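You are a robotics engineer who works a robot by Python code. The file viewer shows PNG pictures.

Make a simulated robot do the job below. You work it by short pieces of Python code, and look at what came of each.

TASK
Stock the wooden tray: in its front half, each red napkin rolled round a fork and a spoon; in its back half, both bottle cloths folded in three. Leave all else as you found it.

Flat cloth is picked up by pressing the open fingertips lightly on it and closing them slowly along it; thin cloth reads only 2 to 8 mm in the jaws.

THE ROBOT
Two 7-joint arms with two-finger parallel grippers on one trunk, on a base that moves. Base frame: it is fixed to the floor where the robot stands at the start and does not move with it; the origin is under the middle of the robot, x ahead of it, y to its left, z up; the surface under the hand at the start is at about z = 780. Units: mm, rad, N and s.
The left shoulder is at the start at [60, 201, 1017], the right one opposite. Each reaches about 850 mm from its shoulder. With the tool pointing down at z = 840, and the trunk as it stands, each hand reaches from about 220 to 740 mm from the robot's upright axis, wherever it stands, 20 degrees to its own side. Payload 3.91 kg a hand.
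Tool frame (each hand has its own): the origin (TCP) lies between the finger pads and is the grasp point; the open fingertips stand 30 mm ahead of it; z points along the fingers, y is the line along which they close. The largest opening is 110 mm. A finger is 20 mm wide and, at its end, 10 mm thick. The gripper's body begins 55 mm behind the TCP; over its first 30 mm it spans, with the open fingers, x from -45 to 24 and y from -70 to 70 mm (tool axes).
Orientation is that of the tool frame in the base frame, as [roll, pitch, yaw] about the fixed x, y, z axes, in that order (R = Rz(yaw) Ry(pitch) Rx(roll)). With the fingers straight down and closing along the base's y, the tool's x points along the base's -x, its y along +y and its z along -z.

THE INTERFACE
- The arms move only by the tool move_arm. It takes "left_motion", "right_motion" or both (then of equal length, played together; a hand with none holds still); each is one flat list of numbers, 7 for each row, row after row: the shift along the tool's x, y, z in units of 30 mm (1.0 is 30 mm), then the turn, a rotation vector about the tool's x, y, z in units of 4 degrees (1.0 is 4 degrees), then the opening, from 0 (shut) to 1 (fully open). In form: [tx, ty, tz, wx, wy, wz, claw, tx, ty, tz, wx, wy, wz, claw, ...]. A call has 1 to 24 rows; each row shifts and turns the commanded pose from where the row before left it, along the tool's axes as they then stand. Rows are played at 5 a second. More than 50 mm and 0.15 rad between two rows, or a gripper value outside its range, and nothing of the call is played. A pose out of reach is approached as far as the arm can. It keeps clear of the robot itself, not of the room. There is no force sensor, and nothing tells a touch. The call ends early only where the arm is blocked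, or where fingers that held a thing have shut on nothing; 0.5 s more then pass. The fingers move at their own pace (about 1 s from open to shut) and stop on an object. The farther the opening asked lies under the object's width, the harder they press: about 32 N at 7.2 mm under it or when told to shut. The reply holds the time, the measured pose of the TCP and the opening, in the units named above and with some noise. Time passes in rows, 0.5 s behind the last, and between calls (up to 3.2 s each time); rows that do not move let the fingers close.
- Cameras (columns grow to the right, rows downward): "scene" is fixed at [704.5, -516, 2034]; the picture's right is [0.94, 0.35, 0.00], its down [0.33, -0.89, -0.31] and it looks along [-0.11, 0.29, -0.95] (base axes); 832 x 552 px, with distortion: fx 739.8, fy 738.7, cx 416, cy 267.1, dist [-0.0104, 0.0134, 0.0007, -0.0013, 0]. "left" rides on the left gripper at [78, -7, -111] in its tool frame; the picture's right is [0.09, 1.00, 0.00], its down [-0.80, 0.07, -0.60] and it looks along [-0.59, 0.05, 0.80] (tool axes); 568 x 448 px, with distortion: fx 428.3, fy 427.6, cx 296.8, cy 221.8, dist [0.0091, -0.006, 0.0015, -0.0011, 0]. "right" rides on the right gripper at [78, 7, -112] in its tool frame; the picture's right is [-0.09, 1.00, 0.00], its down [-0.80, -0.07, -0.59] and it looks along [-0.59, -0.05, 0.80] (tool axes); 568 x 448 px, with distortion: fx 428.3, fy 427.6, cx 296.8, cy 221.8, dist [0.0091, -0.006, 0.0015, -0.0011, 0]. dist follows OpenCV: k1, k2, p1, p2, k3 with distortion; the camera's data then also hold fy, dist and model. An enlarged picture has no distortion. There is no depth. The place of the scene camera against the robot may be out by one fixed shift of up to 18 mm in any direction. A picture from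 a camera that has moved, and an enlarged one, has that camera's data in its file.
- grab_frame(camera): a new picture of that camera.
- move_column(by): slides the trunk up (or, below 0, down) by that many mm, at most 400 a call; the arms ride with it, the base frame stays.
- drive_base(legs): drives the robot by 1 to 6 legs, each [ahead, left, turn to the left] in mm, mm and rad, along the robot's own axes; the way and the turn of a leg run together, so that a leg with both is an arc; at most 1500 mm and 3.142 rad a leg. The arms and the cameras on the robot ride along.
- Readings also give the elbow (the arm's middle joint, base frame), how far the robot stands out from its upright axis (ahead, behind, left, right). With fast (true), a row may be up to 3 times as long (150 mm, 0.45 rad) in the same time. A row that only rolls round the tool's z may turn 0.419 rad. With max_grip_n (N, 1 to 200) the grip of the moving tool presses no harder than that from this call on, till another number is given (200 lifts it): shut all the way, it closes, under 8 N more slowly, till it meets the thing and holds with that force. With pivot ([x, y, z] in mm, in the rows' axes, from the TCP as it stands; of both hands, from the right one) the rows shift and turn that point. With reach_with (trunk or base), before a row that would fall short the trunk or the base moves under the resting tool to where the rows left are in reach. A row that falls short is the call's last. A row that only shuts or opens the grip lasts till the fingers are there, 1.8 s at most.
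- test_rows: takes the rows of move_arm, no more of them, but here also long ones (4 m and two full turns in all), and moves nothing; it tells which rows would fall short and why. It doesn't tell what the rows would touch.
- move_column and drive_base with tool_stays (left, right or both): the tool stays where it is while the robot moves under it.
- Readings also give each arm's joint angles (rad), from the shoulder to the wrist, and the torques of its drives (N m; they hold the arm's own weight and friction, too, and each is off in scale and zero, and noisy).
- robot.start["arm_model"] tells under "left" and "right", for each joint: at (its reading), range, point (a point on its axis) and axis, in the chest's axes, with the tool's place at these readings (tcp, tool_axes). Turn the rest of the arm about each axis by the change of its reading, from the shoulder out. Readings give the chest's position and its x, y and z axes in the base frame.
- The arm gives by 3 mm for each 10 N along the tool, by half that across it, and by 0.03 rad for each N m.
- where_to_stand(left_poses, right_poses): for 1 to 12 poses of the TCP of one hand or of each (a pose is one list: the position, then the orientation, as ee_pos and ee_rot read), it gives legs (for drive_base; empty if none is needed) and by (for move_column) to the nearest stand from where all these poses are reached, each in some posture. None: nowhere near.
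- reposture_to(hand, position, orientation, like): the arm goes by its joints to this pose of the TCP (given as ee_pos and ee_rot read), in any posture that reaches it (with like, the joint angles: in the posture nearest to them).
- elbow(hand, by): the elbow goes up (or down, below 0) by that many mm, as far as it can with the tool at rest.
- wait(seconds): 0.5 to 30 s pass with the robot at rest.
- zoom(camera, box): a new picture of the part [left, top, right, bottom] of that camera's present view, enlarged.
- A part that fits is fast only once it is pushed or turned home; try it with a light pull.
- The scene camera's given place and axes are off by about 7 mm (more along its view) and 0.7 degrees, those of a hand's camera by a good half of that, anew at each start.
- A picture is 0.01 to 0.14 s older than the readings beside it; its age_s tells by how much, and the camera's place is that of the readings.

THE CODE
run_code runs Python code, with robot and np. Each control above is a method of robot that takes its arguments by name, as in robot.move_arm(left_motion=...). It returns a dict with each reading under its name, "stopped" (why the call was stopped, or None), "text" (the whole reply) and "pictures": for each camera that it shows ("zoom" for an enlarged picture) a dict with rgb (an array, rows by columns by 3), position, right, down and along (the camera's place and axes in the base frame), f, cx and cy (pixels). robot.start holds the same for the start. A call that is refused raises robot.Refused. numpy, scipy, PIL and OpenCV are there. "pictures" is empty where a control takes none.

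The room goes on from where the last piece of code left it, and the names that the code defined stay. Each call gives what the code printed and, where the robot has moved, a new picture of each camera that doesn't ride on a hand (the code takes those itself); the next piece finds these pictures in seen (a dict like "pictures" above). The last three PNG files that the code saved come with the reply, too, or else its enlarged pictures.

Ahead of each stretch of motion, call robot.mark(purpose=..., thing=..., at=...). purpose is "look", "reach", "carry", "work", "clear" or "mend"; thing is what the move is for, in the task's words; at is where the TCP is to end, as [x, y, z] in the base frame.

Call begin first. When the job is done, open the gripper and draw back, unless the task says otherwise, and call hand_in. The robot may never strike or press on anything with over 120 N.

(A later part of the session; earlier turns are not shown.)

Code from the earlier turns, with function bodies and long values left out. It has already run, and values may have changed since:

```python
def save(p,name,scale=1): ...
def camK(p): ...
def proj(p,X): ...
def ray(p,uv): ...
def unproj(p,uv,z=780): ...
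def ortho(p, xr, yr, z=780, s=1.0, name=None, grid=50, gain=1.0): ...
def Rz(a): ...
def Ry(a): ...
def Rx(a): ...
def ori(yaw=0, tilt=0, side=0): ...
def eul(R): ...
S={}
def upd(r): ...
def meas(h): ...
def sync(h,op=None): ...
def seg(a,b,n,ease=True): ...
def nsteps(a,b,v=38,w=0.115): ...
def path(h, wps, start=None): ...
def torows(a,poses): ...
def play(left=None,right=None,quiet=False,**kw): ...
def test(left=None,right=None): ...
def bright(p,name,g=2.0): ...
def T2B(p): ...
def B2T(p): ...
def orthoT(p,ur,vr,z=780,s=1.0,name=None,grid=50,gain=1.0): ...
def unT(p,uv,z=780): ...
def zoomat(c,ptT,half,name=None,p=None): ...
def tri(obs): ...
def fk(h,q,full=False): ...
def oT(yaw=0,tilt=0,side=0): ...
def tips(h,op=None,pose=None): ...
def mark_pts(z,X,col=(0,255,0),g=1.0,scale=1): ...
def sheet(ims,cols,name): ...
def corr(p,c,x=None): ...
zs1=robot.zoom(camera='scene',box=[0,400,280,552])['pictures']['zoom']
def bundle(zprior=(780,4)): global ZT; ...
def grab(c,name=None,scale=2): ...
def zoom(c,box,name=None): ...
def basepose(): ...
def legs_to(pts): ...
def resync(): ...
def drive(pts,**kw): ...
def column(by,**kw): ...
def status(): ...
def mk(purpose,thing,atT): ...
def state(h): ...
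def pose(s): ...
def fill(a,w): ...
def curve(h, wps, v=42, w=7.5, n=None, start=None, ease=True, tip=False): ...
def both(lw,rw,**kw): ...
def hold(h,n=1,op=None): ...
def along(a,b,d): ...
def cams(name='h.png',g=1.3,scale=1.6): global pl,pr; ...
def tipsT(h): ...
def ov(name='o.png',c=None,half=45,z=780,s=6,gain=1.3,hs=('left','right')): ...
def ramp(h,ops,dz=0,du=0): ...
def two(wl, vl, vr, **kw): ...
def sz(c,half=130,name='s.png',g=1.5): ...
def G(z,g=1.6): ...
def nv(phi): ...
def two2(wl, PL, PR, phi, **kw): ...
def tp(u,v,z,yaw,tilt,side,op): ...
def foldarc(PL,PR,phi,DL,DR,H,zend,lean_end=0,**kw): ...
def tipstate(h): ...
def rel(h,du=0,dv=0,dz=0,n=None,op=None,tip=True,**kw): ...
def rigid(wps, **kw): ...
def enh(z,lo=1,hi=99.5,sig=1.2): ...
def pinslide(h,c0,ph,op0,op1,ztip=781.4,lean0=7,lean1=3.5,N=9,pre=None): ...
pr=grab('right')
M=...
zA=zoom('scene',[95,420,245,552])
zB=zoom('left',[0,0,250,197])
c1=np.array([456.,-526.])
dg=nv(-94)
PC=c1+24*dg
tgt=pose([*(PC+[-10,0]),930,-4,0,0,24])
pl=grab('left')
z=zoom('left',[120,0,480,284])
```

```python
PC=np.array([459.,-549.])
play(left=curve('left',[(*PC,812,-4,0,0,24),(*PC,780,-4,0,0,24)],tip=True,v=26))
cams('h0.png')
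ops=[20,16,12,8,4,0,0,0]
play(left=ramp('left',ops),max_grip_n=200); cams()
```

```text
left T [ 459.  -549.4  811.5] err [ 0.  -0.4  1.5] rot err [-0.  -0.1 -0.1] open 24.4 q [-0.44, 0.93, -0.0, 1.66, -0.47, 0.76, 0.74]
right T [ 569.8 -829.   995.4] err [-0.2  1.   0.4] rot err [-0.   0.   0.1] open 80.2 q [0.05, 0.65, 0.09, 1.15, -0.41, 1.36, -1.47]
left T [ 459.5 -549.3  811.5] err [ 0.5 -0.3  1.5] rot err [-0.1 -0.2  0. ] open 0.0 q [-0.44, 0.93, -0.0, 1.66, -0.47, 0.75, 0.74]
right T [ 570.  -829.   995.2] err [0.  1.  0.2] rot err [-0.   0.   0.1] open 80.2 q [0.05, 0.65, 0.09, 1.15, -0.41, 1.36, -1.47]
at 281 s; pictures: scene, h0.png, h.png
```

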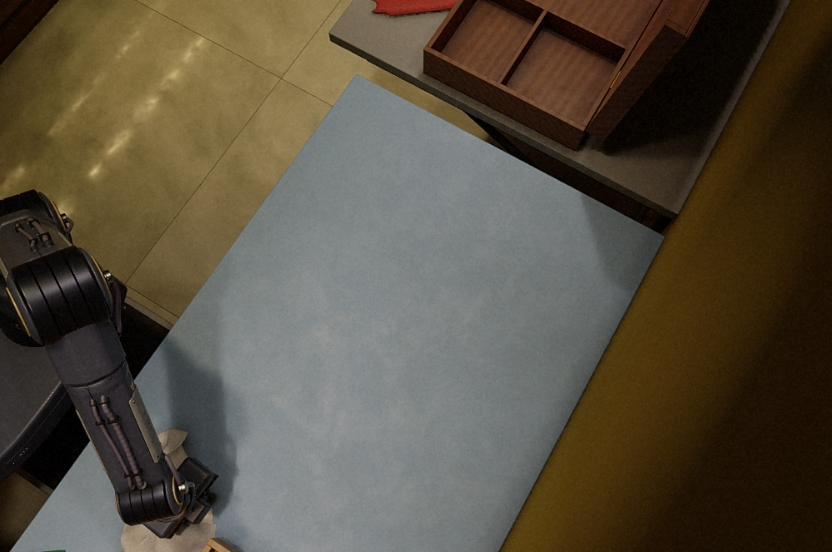

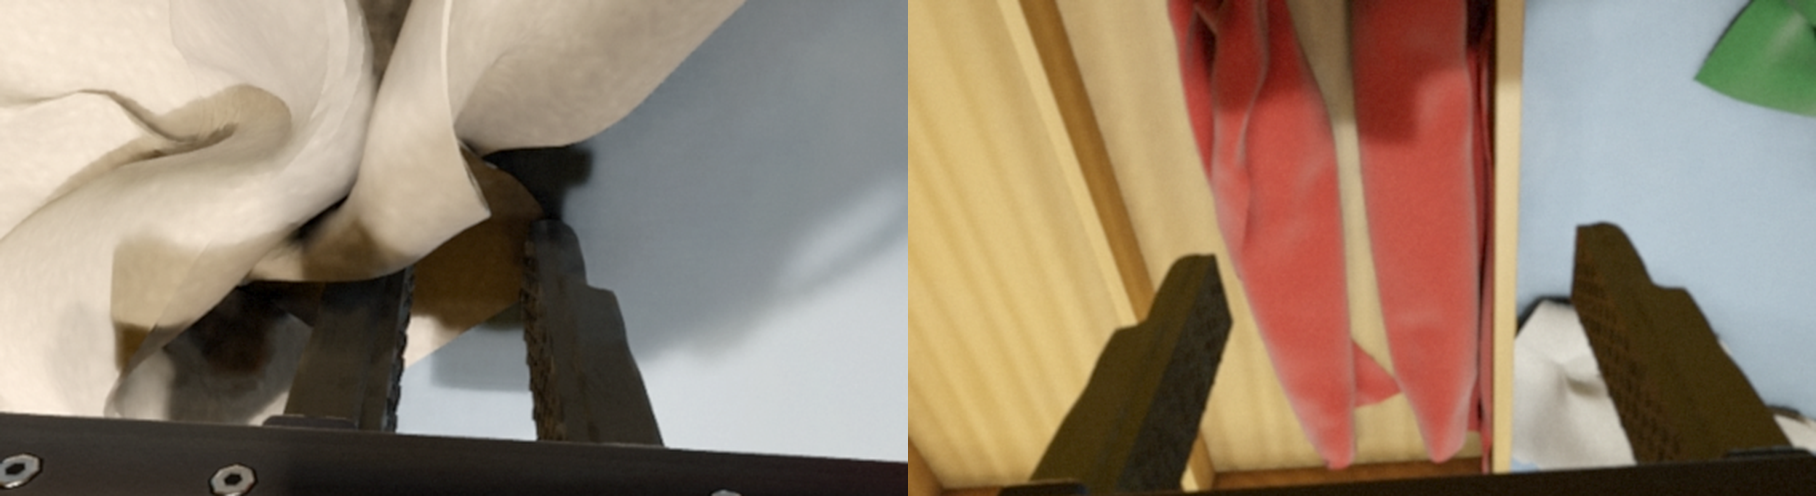

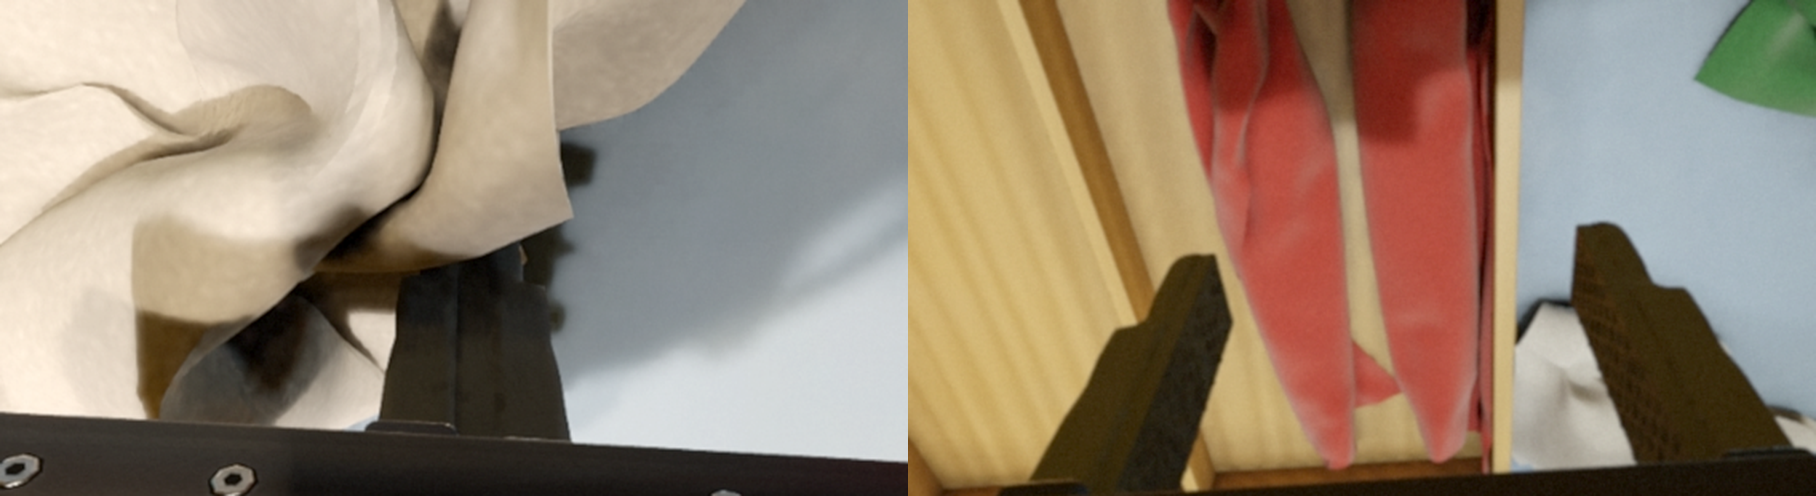

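```python
mk('mend','cream bottle cloth',(459,-550,830))
play(left=curve('left',[(462,-549,790,None,None,None,0),(466,-548,806,None,None,None,40)],tip=True,n=4)+[tp(466,-548,806,-4,0,0,40)]*2)
cams(); pl=grab('left')
orthoT(pl,(400,540),(-620,-470),z=782,s=6,grid=10,name='o.png',gain=1.5)
z=zoom('scene',[140,440,260,552]); bright(z,'s.png',1.5)
```

```text
left T [ 466.1 -548.   836.3] err [0.1 0.  0.3] rot err [-0.1  0.   0.1] open 40.4 q [-0.44, 0.89, 0.01, 1.63, -0.44, 0.83, 0.71]
right T [ 570.1 -829.1  995.2] err [0.1 0.9 0.2] rot err [-0.   0.   0.1] open 80.2 q [0.05, 0.65, 0.09, 1.15, -0.41, 1.36, -1.47]
at 282 s; pictures: scene, h.png, o.png, s.png
```

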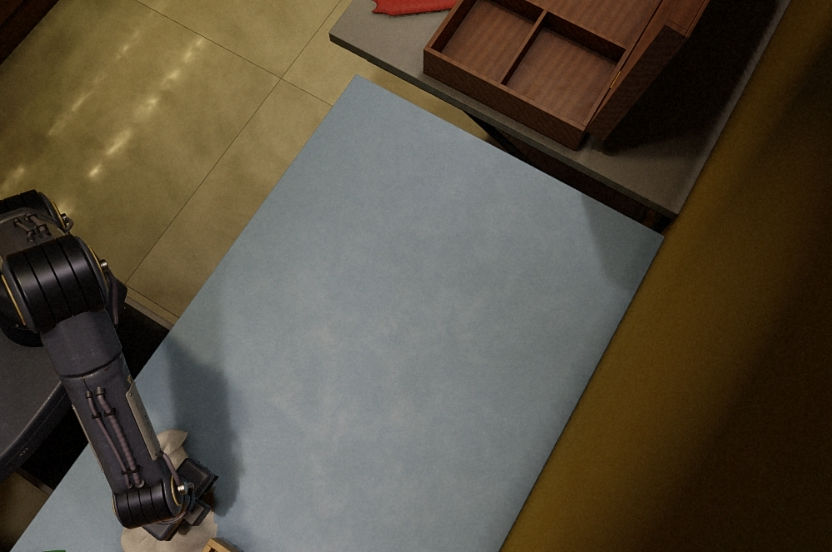

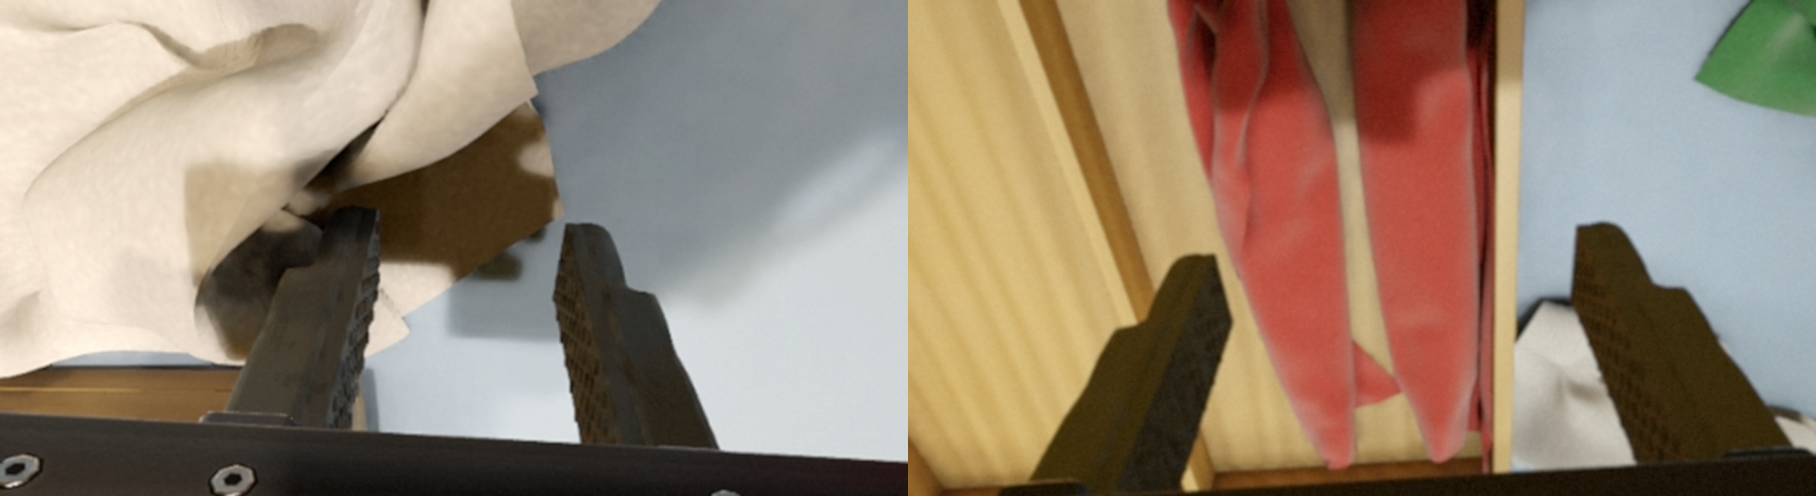

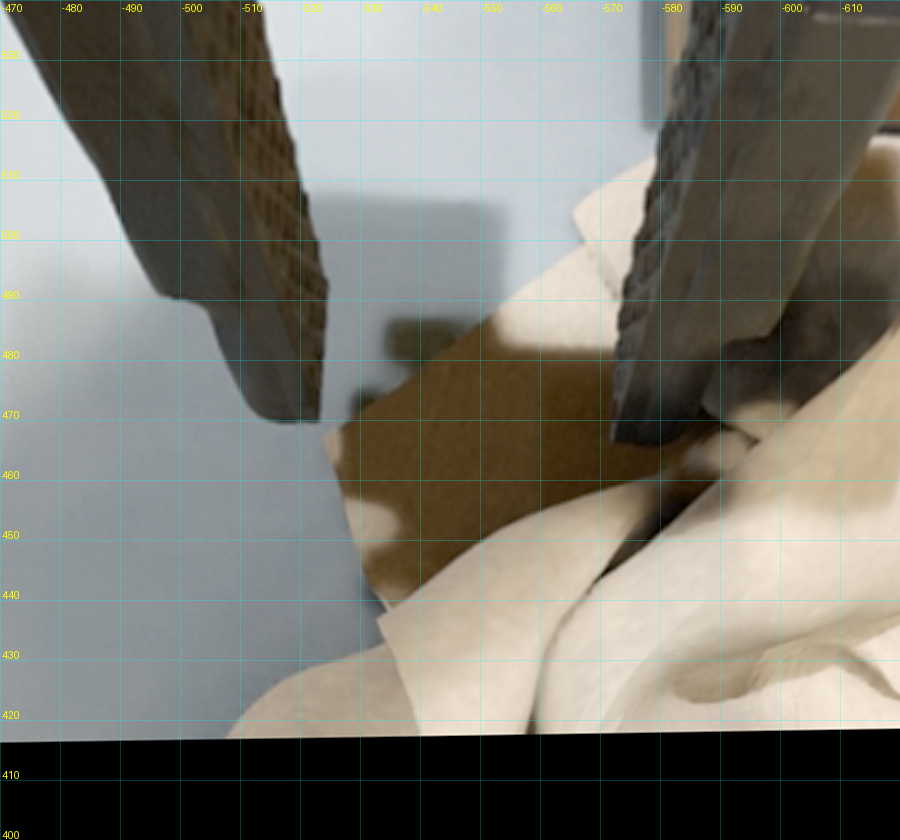

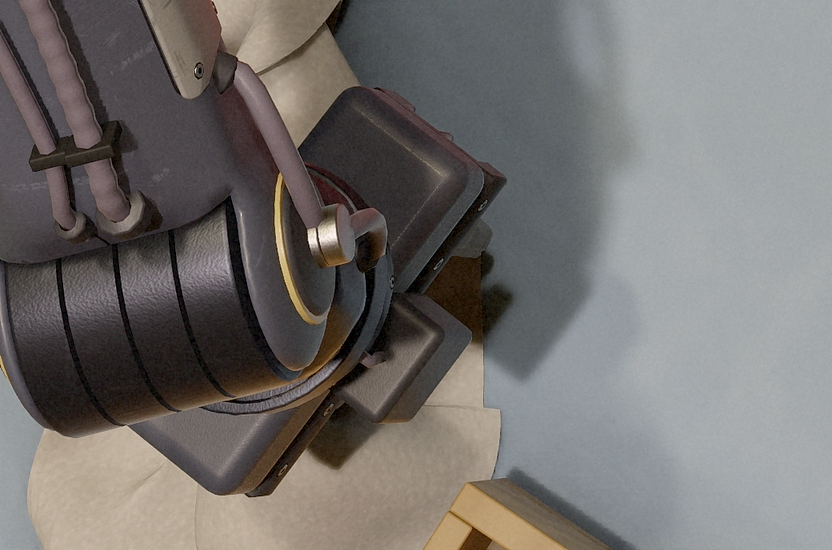

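```python
status()
print(state('left'), state('right'))
cams('c1.png')
ps=grab('scene')
from PIL import Image
Image.fromarray(ps['rgb']).save('scene.png')
import inspect
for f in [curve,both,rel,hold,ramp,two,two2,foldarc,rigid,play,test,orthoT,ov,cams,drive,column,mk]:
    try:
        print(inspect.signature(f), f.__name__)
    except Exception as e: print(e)
```

```text
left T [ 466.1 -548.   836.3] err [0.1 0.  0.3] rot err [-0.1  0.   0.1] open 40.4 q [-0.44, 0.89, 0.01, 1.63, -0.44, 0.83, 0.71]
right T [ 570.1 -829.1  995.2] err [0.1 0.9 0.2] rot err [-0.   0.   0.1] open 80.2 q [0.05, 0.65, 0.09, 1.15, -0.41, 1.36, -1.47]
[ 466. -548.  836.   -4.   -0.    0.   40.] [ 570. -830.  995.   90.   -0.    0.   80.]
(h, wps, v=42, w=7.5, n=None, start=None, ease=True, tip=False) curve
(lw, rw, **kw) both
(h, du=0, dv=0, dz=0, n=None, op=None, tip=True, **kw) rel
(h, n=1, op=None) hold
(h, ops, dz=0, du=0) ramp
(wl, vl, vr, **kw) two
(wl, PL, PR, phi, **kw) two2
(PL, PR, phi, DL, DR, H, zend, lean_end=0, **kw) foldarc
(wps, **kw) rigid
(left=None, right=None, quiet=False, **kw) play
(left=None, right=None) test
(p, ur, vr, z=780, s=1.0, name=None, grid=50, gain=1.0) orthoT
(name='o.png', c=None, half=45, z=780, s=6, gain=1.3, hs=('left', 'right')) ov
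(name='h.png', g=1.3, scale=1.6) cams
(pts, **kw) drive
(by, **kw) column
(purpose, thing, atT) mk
at 282 s; pictures: c1.png, scene.png
```

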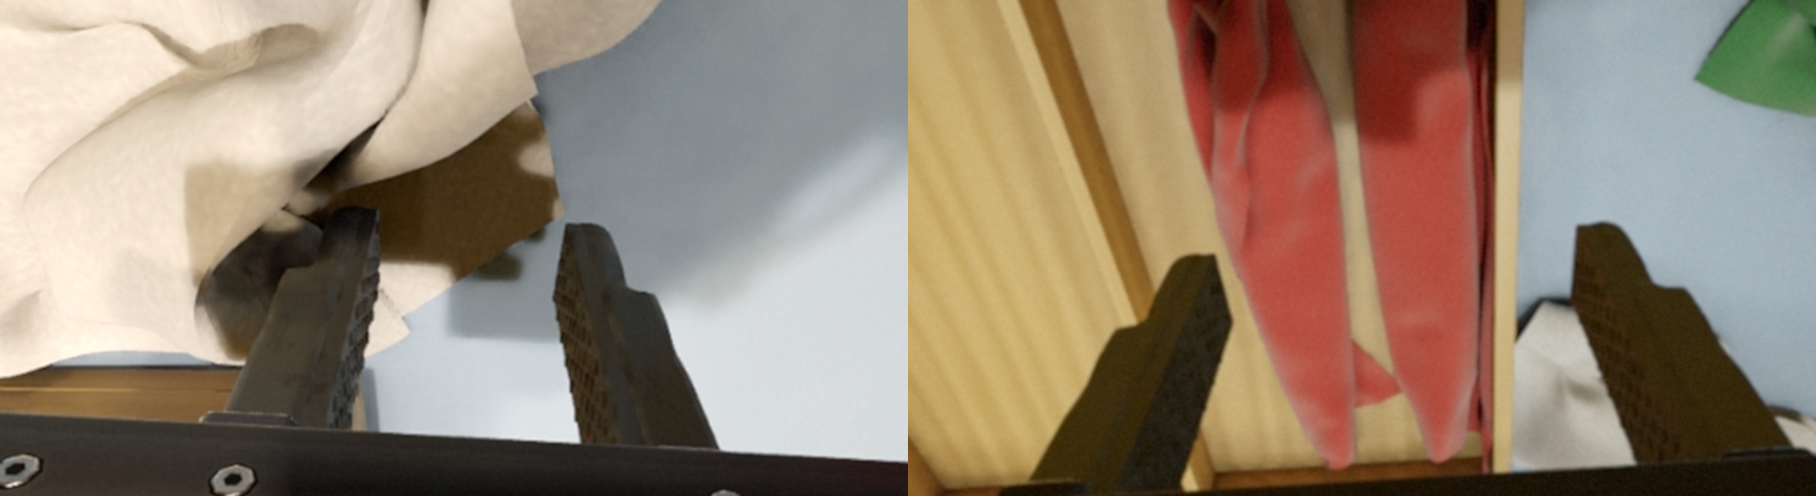

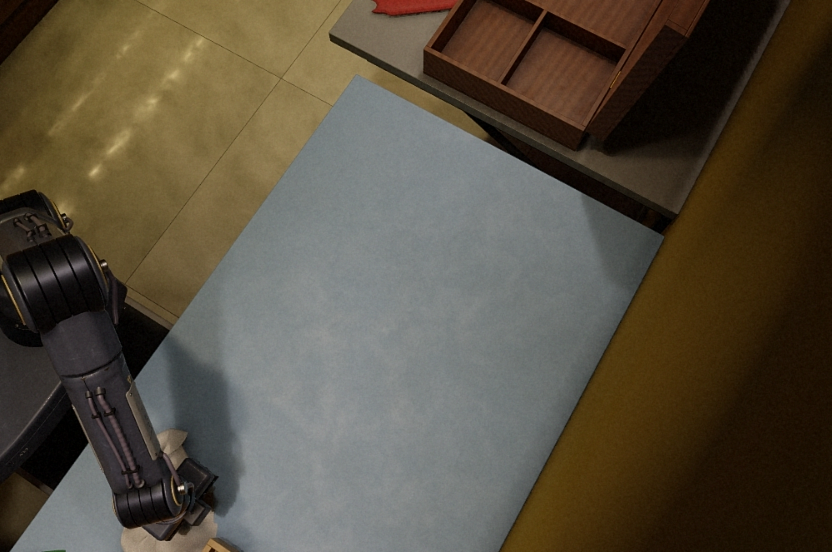

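```python
zoom('scene',[340,0,500,100],'z1.png')
ov('o.png',c=(470,-548),half=70,z=781,s=6,hs=('left',))
import inspect
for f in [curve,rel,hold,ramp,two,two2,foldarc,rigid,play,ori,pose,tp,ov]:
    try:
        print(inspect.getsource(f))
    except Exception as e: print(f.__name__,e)
```

```text
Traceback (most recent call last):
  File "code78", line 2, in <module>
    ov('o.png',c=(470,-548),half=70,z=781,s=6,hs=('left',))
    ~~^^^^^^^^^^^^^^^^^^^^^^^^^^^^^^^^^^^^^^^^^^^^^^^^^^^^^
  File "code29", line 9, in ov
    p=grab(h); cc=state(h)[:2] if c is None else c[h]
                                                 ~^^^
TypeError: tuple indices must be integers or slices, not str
at 282 s; pictures: z1.png
```

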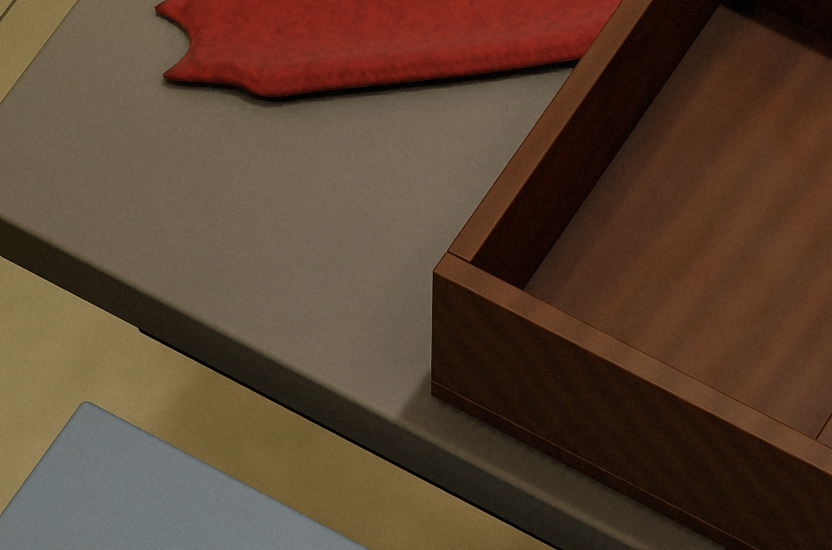

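```python
ov('o.png',c={'left':(470,-548)},half=70,z=781,s=6,hs=('left',))
pl=grab('left')
Image.fromarray(bright(pl['rgb'],1.6) if False else np.clip(255*(pl['rgb']/255.)**0.6,0,255).astype(np.uint8)).resize((1420,1120),Image.BICUBIC).save('l.png')
```

```text
at 282 s; pictures: o.png, l.png
```

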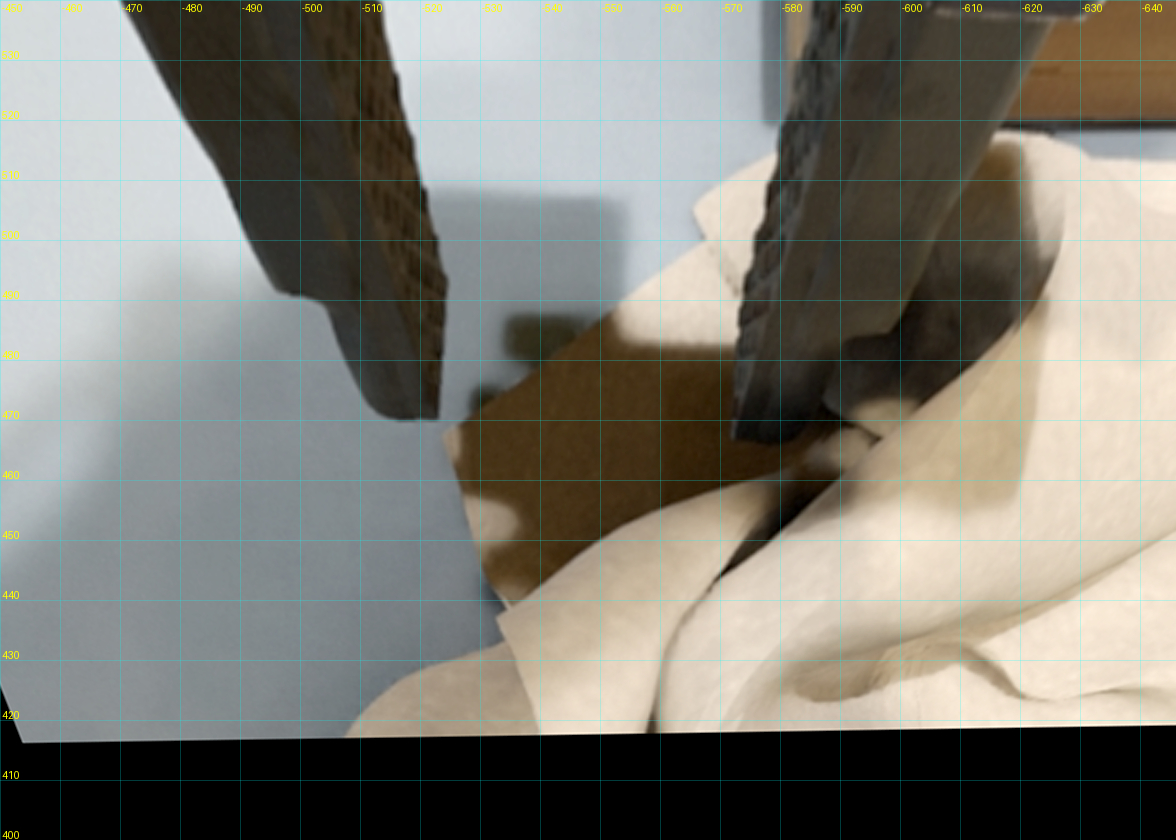

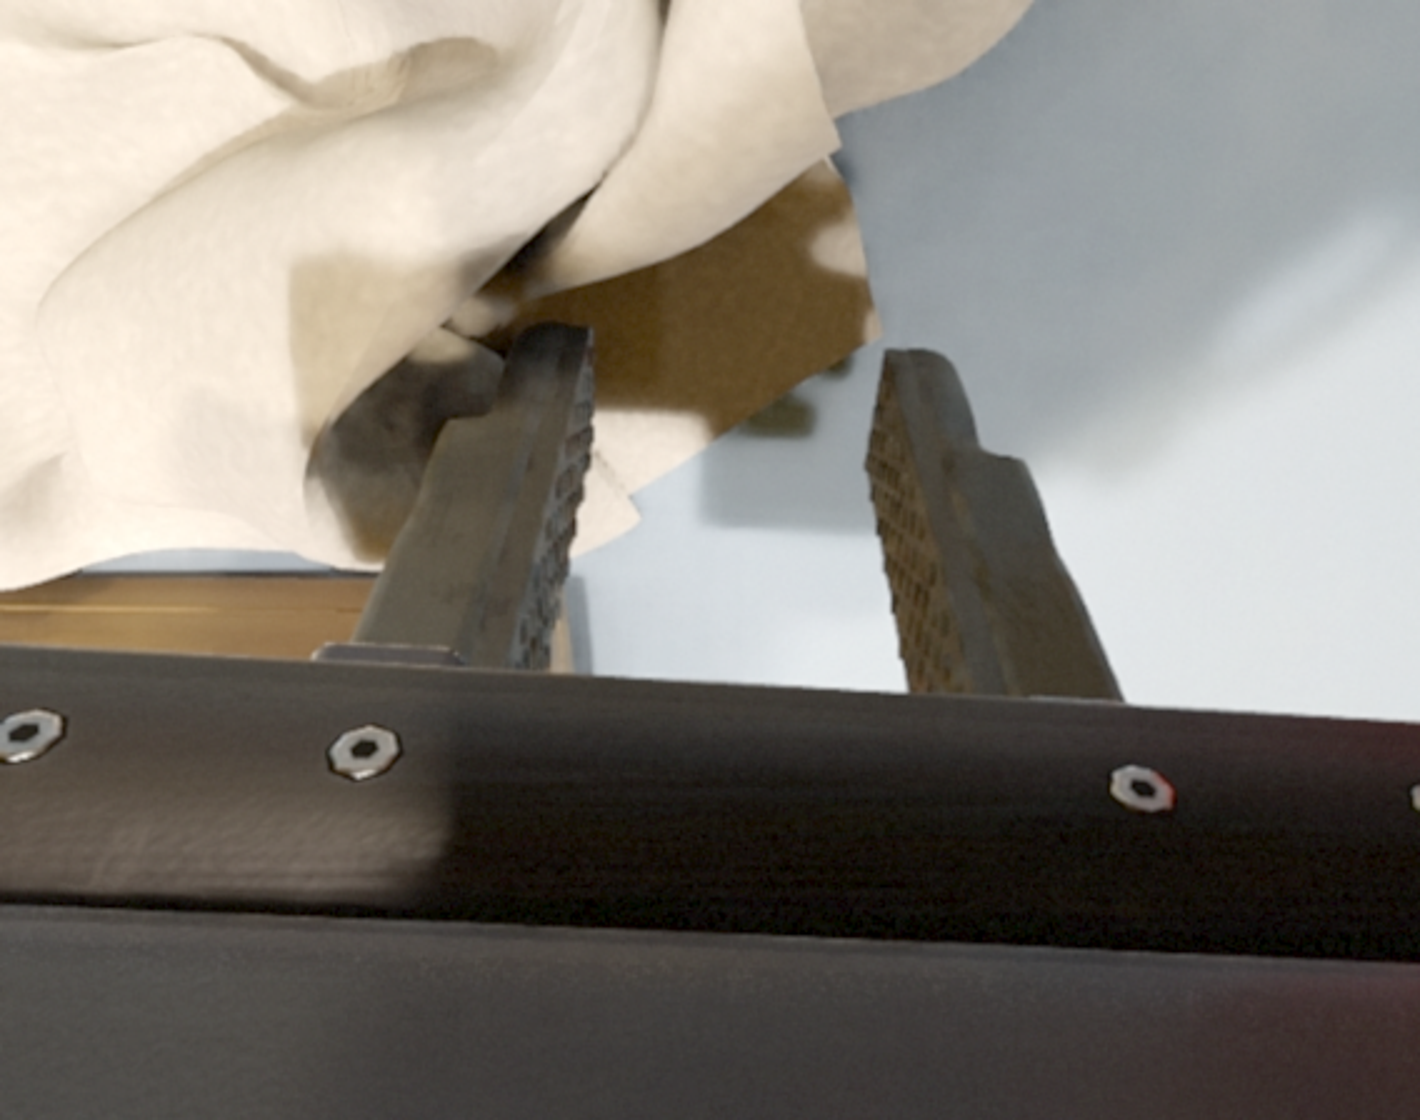

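```python
mk('reach','cream bottle cloth',(471,-557,809.3))
L=curve('left',[(471,-557,792,-2,0,0,38),(471,-557,779.2,-2,0,0,38)],tip=True,v=14)
play(left=L)
cams('c1.png')
```

```text
left T [ 471.  -557.6  811.7] err [-0.  -0.6  2.5] rot err [-0.2  0.  -0.1] open 37.3 q [-0.44, 0.96, -0.01, 1.59, -0.44, 0.78, 0.75]
right T [ 569.7 -828.9  995.6] err [-0.3  1.1  0.6] rot err [ 0.  -0.1  0.1] open 80.2 q [0.05, 0.65, 0.09, 1.15, -0.41, 1.36, -1.47]
at 284 s; pictures: scene, c1.png
```

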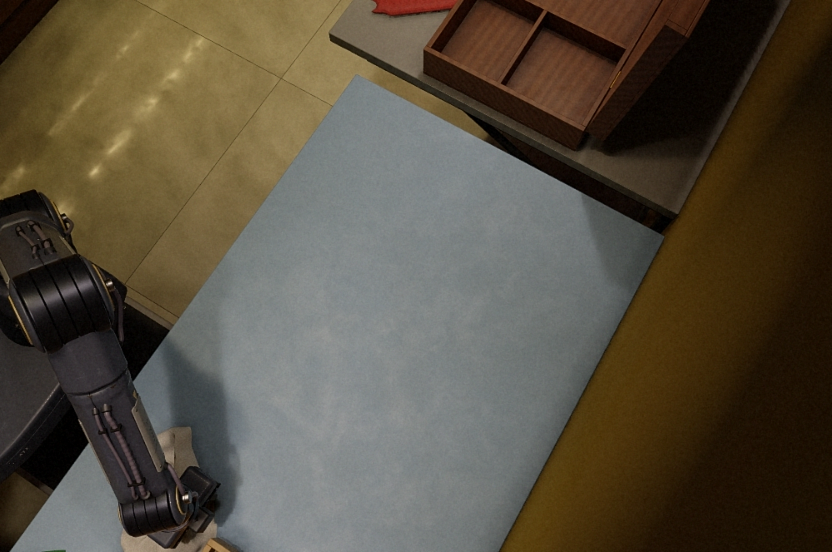

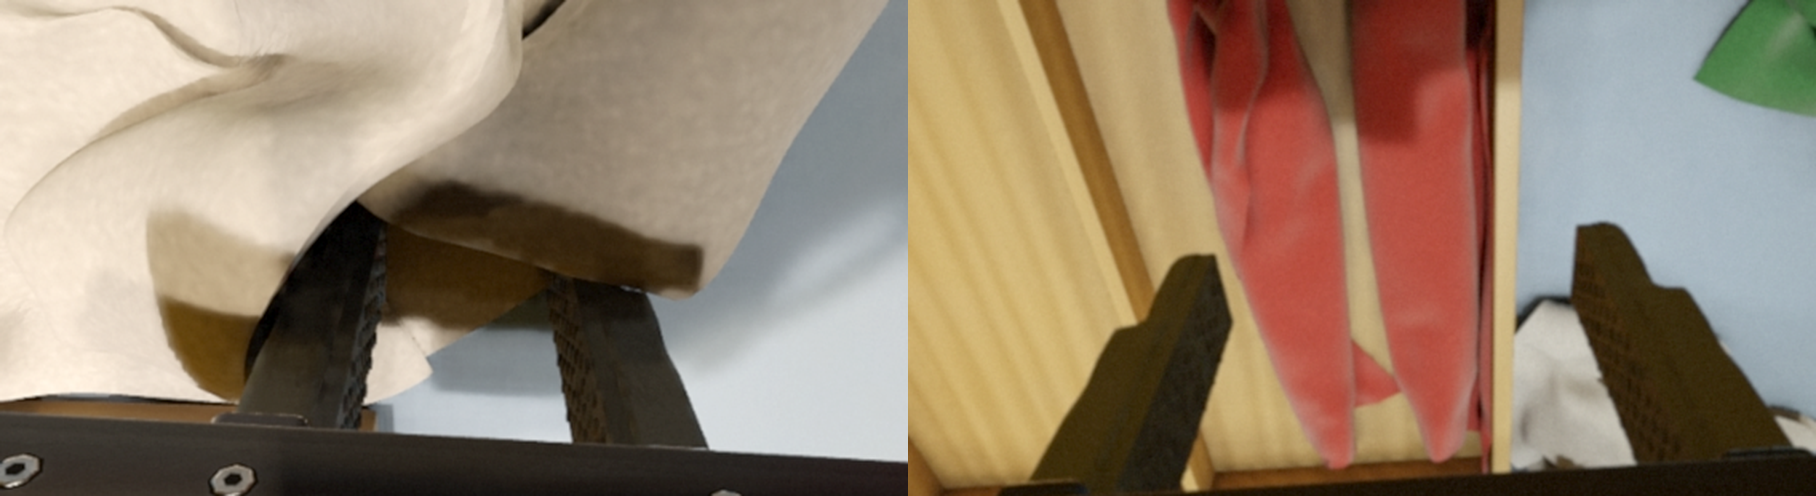

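```python
mk('reach','cream bottle cloth',(471,-557,809.3))
play(left=ramp('left',[34,30,26,22,18,14.5,11,7.5,4,0,0,0]))
cams('c1.png')
```

```text
left T [ 471.4 -557.9  811.6] err [ 0.4 -0.9  2.4] rot err [-0.1 -0.4  0.2] open 1.9 q [-0.44, 0.96, -0.01, 1.6, -0.44, 0.78, 0.76]
right T [ 570.  -829.1  995.2] err [0.  0.9 0.2] rot err [-0.   0.   0.1] open 80.2 q [0.05, 0.65, 0.09, 1.15, -0.41, 1.36, -1.47]
at 288 s; pictures: scene, c1.png
```

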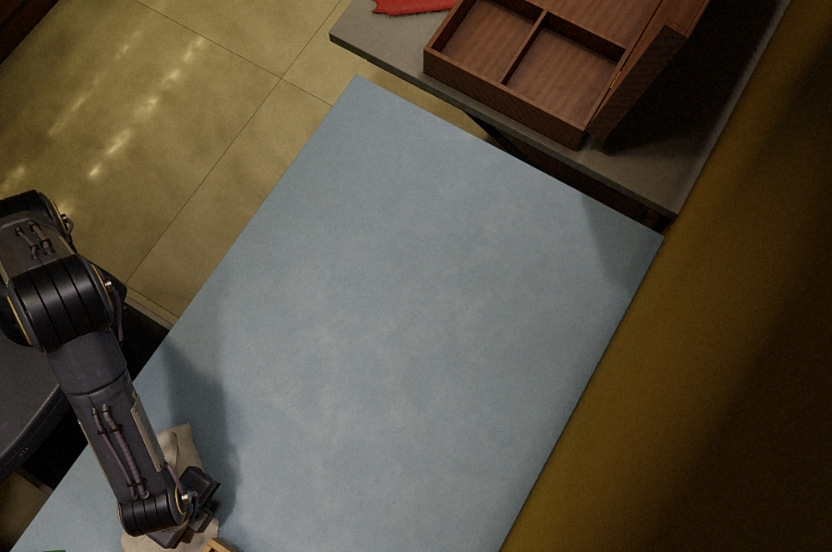

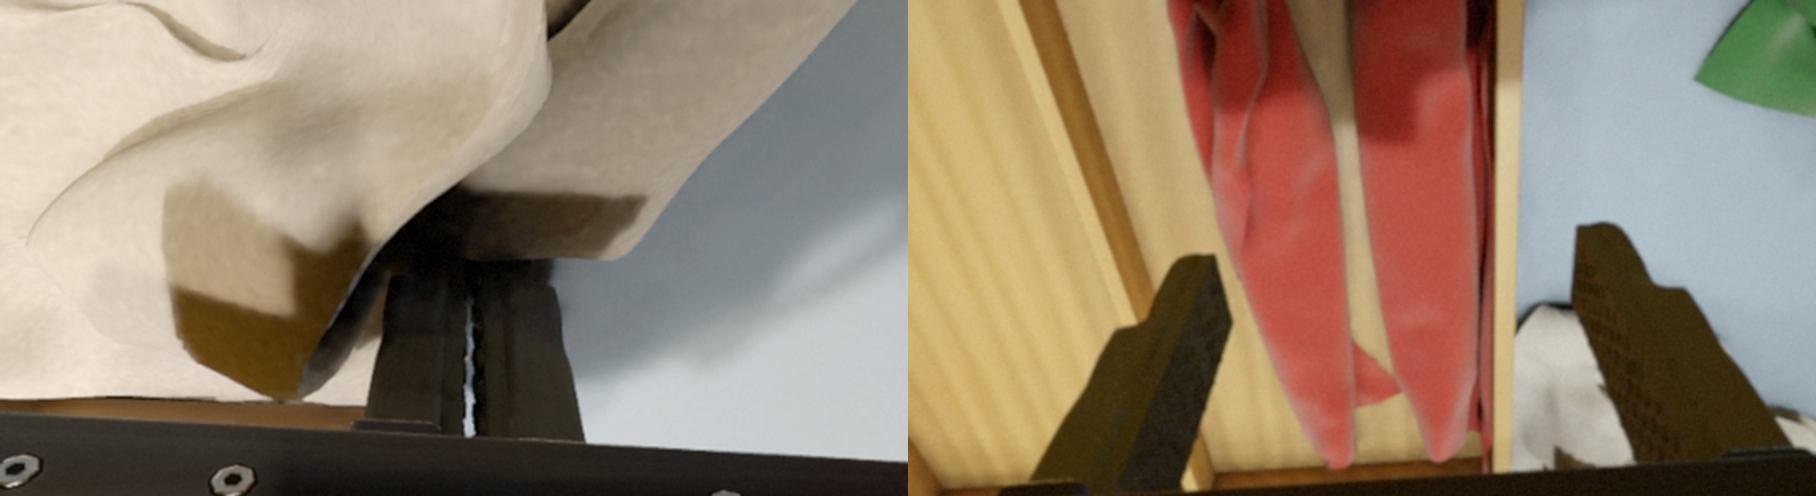

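```python
mk('carry','cream bottle cloth',(455,-480,1230))
column(100)
print(state('left'),state('right'))
L=curve('left',[(462,-535,1000,-15,0,0,0),(455,-480,1200,-45,15,0,0)],tip=True,v=30)
test(left=L)
cams('c1.png')
```

```text
chest [-90.4, -547.1, 1114.9] None
[ 471.13953647 -557.34034231  908.6          -1.80770401    0.11459156    0.09125233    0.        ] [ 569.90504656 -829.50090892 1094.5          90.10534365   -0.            0.02333923   80.        ]
at 290 s; pictures: scene, c1.png
```

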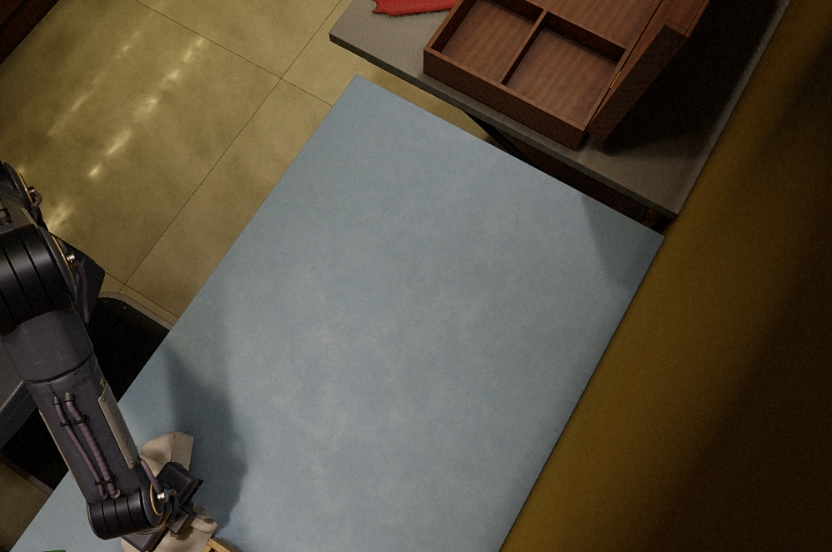

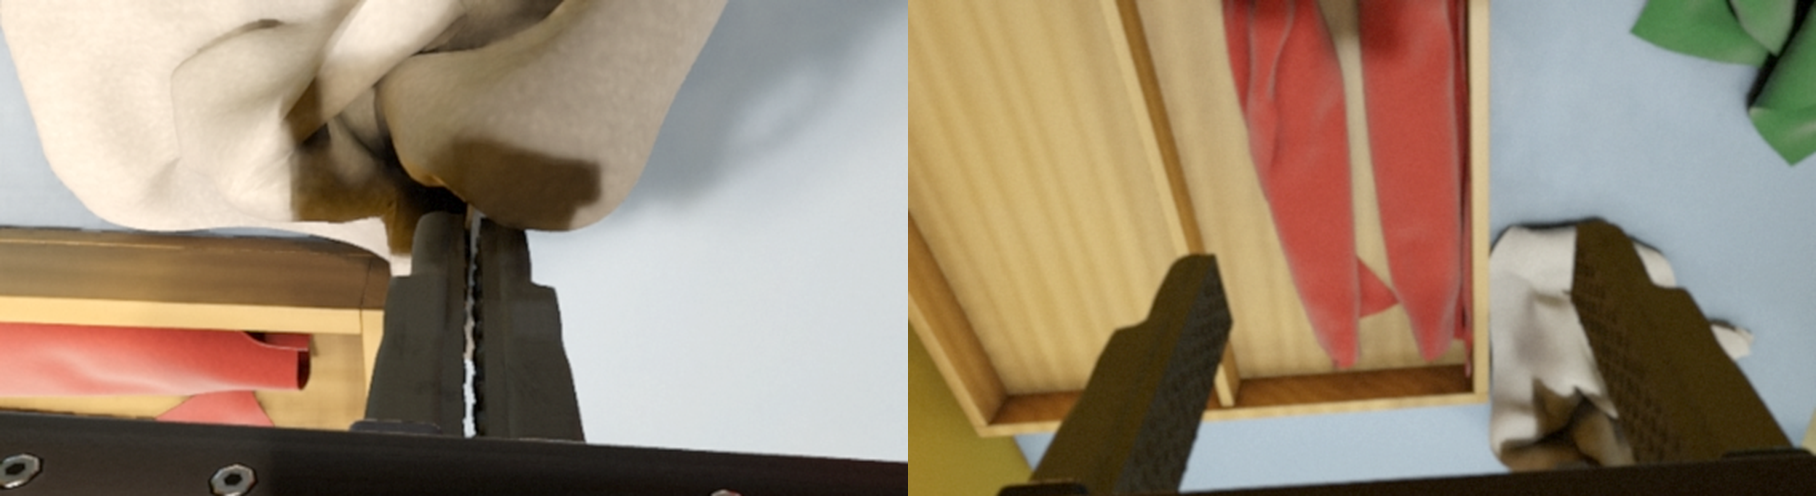

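```python
print(S['left']['opening'] if 'left' in S and isinstance(S['left'],dict) and 'opening' in S['left'] else [k for k in S])
play(left=L)
cams('c1.png')
```

```text
['stopped', 'text', 'time_s', 'left_ee_pos', 'left_ee_rot', 'left_gripper_width', 'left_joint angles', 'left_joint torques', 'left_elbow', 'right_ee_pos', 'right_ee_rot', 'right_gripper_width', 'right_joint angles', 'right_joint torques', 'right_elbow', 'trunk travel left (down, up)', 'robot x, y, heading', 'stands out', 'chest position', 'chest axes', 'arm_model', "right joints allow a turn about the tool's z of", "left joints allow a turn about the tool's z of"]
left T [ 450.4 -473.8 1229.8] err [0.9 0.7 0.8] rot err [ 0.   0.1 -0.1] open 1.9 q [-0.29, 0.27, 0.25, 1.5, -0.31, 1.31, -0.22]
right T [ 570.2 -828.7 1094.7] err [0.3 0.8 0.2] rot err [0. 0. 0.] open 80.2 q [0.05, 0.65, 0.08, 1.15, -0.41, 1.36, -1.48]
at 293 s; pictures: scene, c1.png
```

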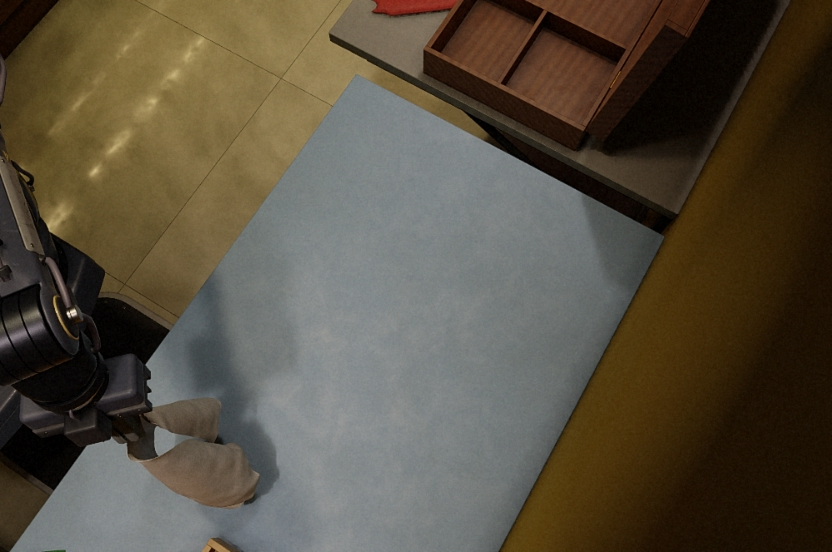

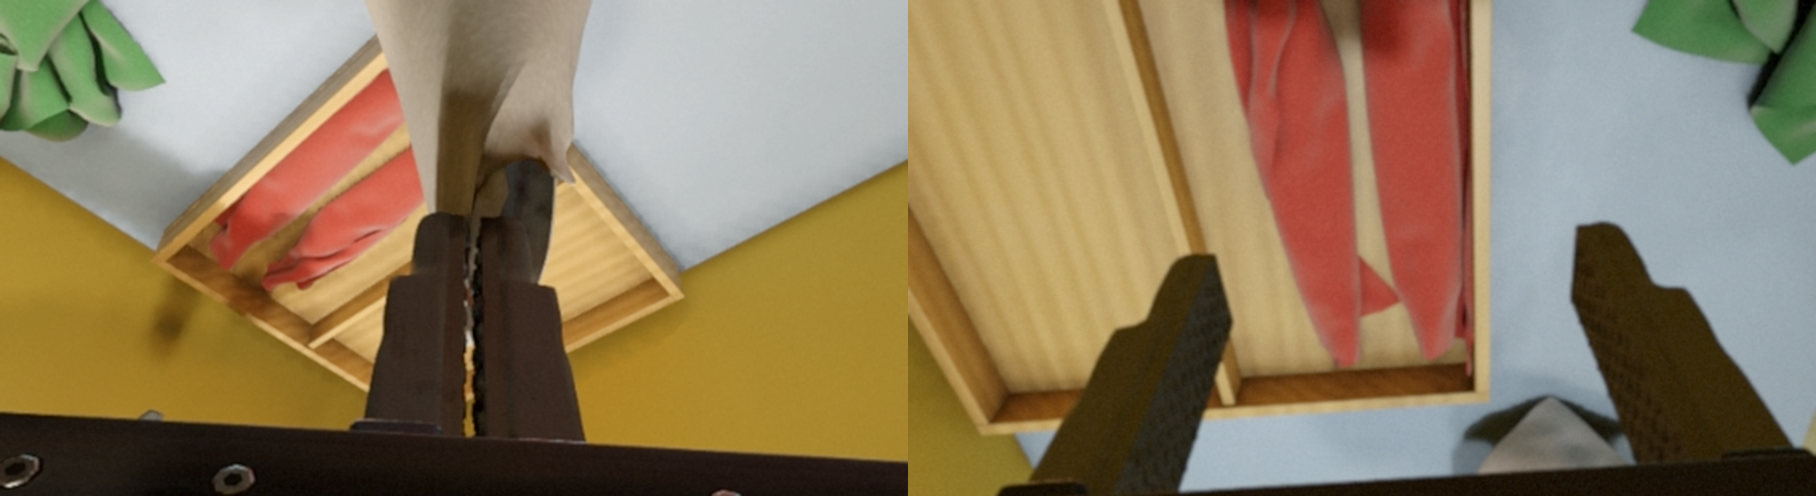

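```python
pz=zoom('scene',[100,370,310,530],'z1.png')
Image.fromarray(np.clip(255*(pz['rgb']/255.*1.5)**0.8,0,255).astype(np.uint8)).resize((pz['rgb'].shape[1]*3//2,pz['rgb'].shape[0]*3//2),Image.BICUBIC).save('z1.png')
print(pz['rgb'].shape, S['stands out'], basepose())
```

```text
(550, 832, 3) [630.0, 290.0, 360.0, 380.0] [   0.43145696 -552.99593475   -0.28405719]
at 297 s; pictures: z1.png
```

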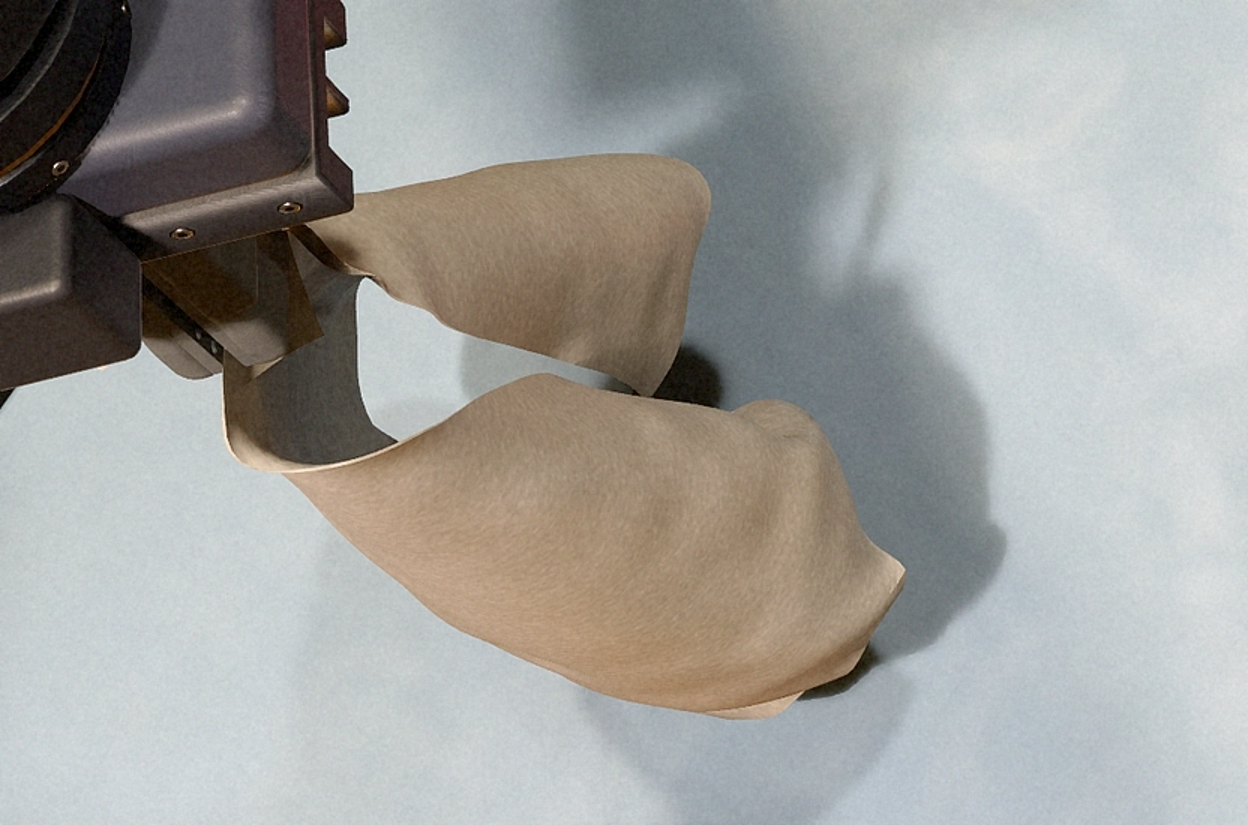

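```python
mk('carry','cream bottle cloth',(452,-90,1230))
drive([(0,-170,0)])
status()
ps=grab('scene')
c=proj(ps,T2B([455,-95,1000])); print(c)
pz=zoomat('scene',(455,-95,950),110,p=ps) if False else zoom('scene',[int(c[0]-150),int(c[1]-100),int(c[0]+150),int(c[1]+100)],'z1.png')
Image.fromarray(np.clip(255*(pz['rgb']/255.*1.5)**0.8,0,255).astype(np.uint8)).resize((pz['rgb'].shape[1]*3//2,pz['rgb'].shape[0]*3//2),Image.BICUBIC).save('z1.png')
cams('c1.png')
```

```text
base [  -2.9 -173.     0.3] None [630.0, 290.0, 360.0, 380.0]
left T [ 447.4  -86.8 1229.5] err [0. 0. 0.] rot err [0. 0. 0.] open 1.9 q [-0.29, 0.27, 0.25, 1.5, -0.31, 1.31, -0.22]
right T [ 571.6 -440.4 1095. ] err [0. 0. 0.] rot err [0. 0. 0.] open 80.2 q [0.05, 0.65, 0.08, 1.15, -0.41, 1.36, -1.48]
[[335.28858589 225.36545247]]
Traceback (most recent call last):
  File "code85", line 6, in <module>
    pz=zoomat('scene',(455,-95,950),110,p=ps) if False else zoom('scene',[int(c[0]-150),int(c[1]-100),int(c[0]+150),int(c[1]+100)],'z1.png')
                                                                          ~~~^^^^^^^^^^
TypeError: only length-1 arrays can be converted to Python scalars
at 299 s; pictures: scene
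```

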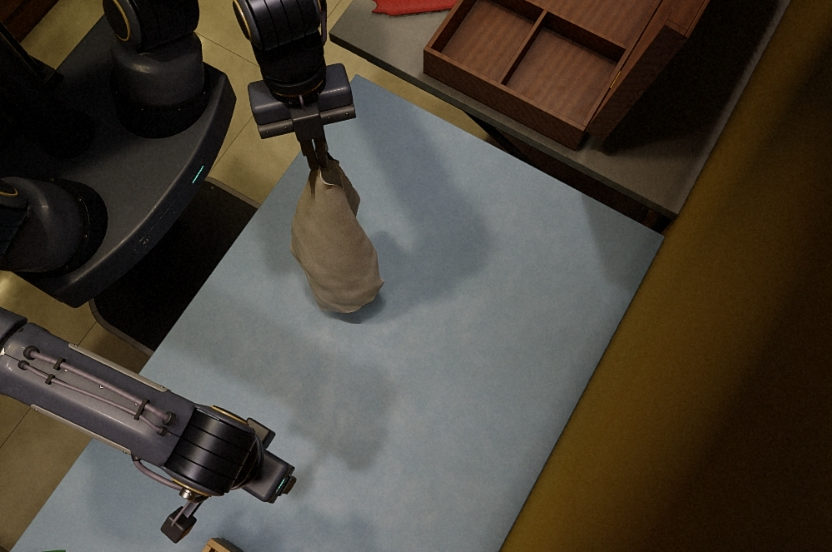

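```python
def zs(box,name='z1.png',g=1.5,k=1.5):
    pz=zoom('scene',[int(x) for x in box],name)
    im=np.clip(255*(pz['rgb']/255.*g)**0.8,0,255).astype(np.uint8)
    Image.fromarray(im).resize((int(im.shape[1]*k),int(im.shape[0]*k)),Image.BICUBIC).save(name)
    return pz
pz=zs([190,130,490,330],k=2)
cams('c1.png')
```

```text
at 304 s; pictures: z1.png, c1.png
```

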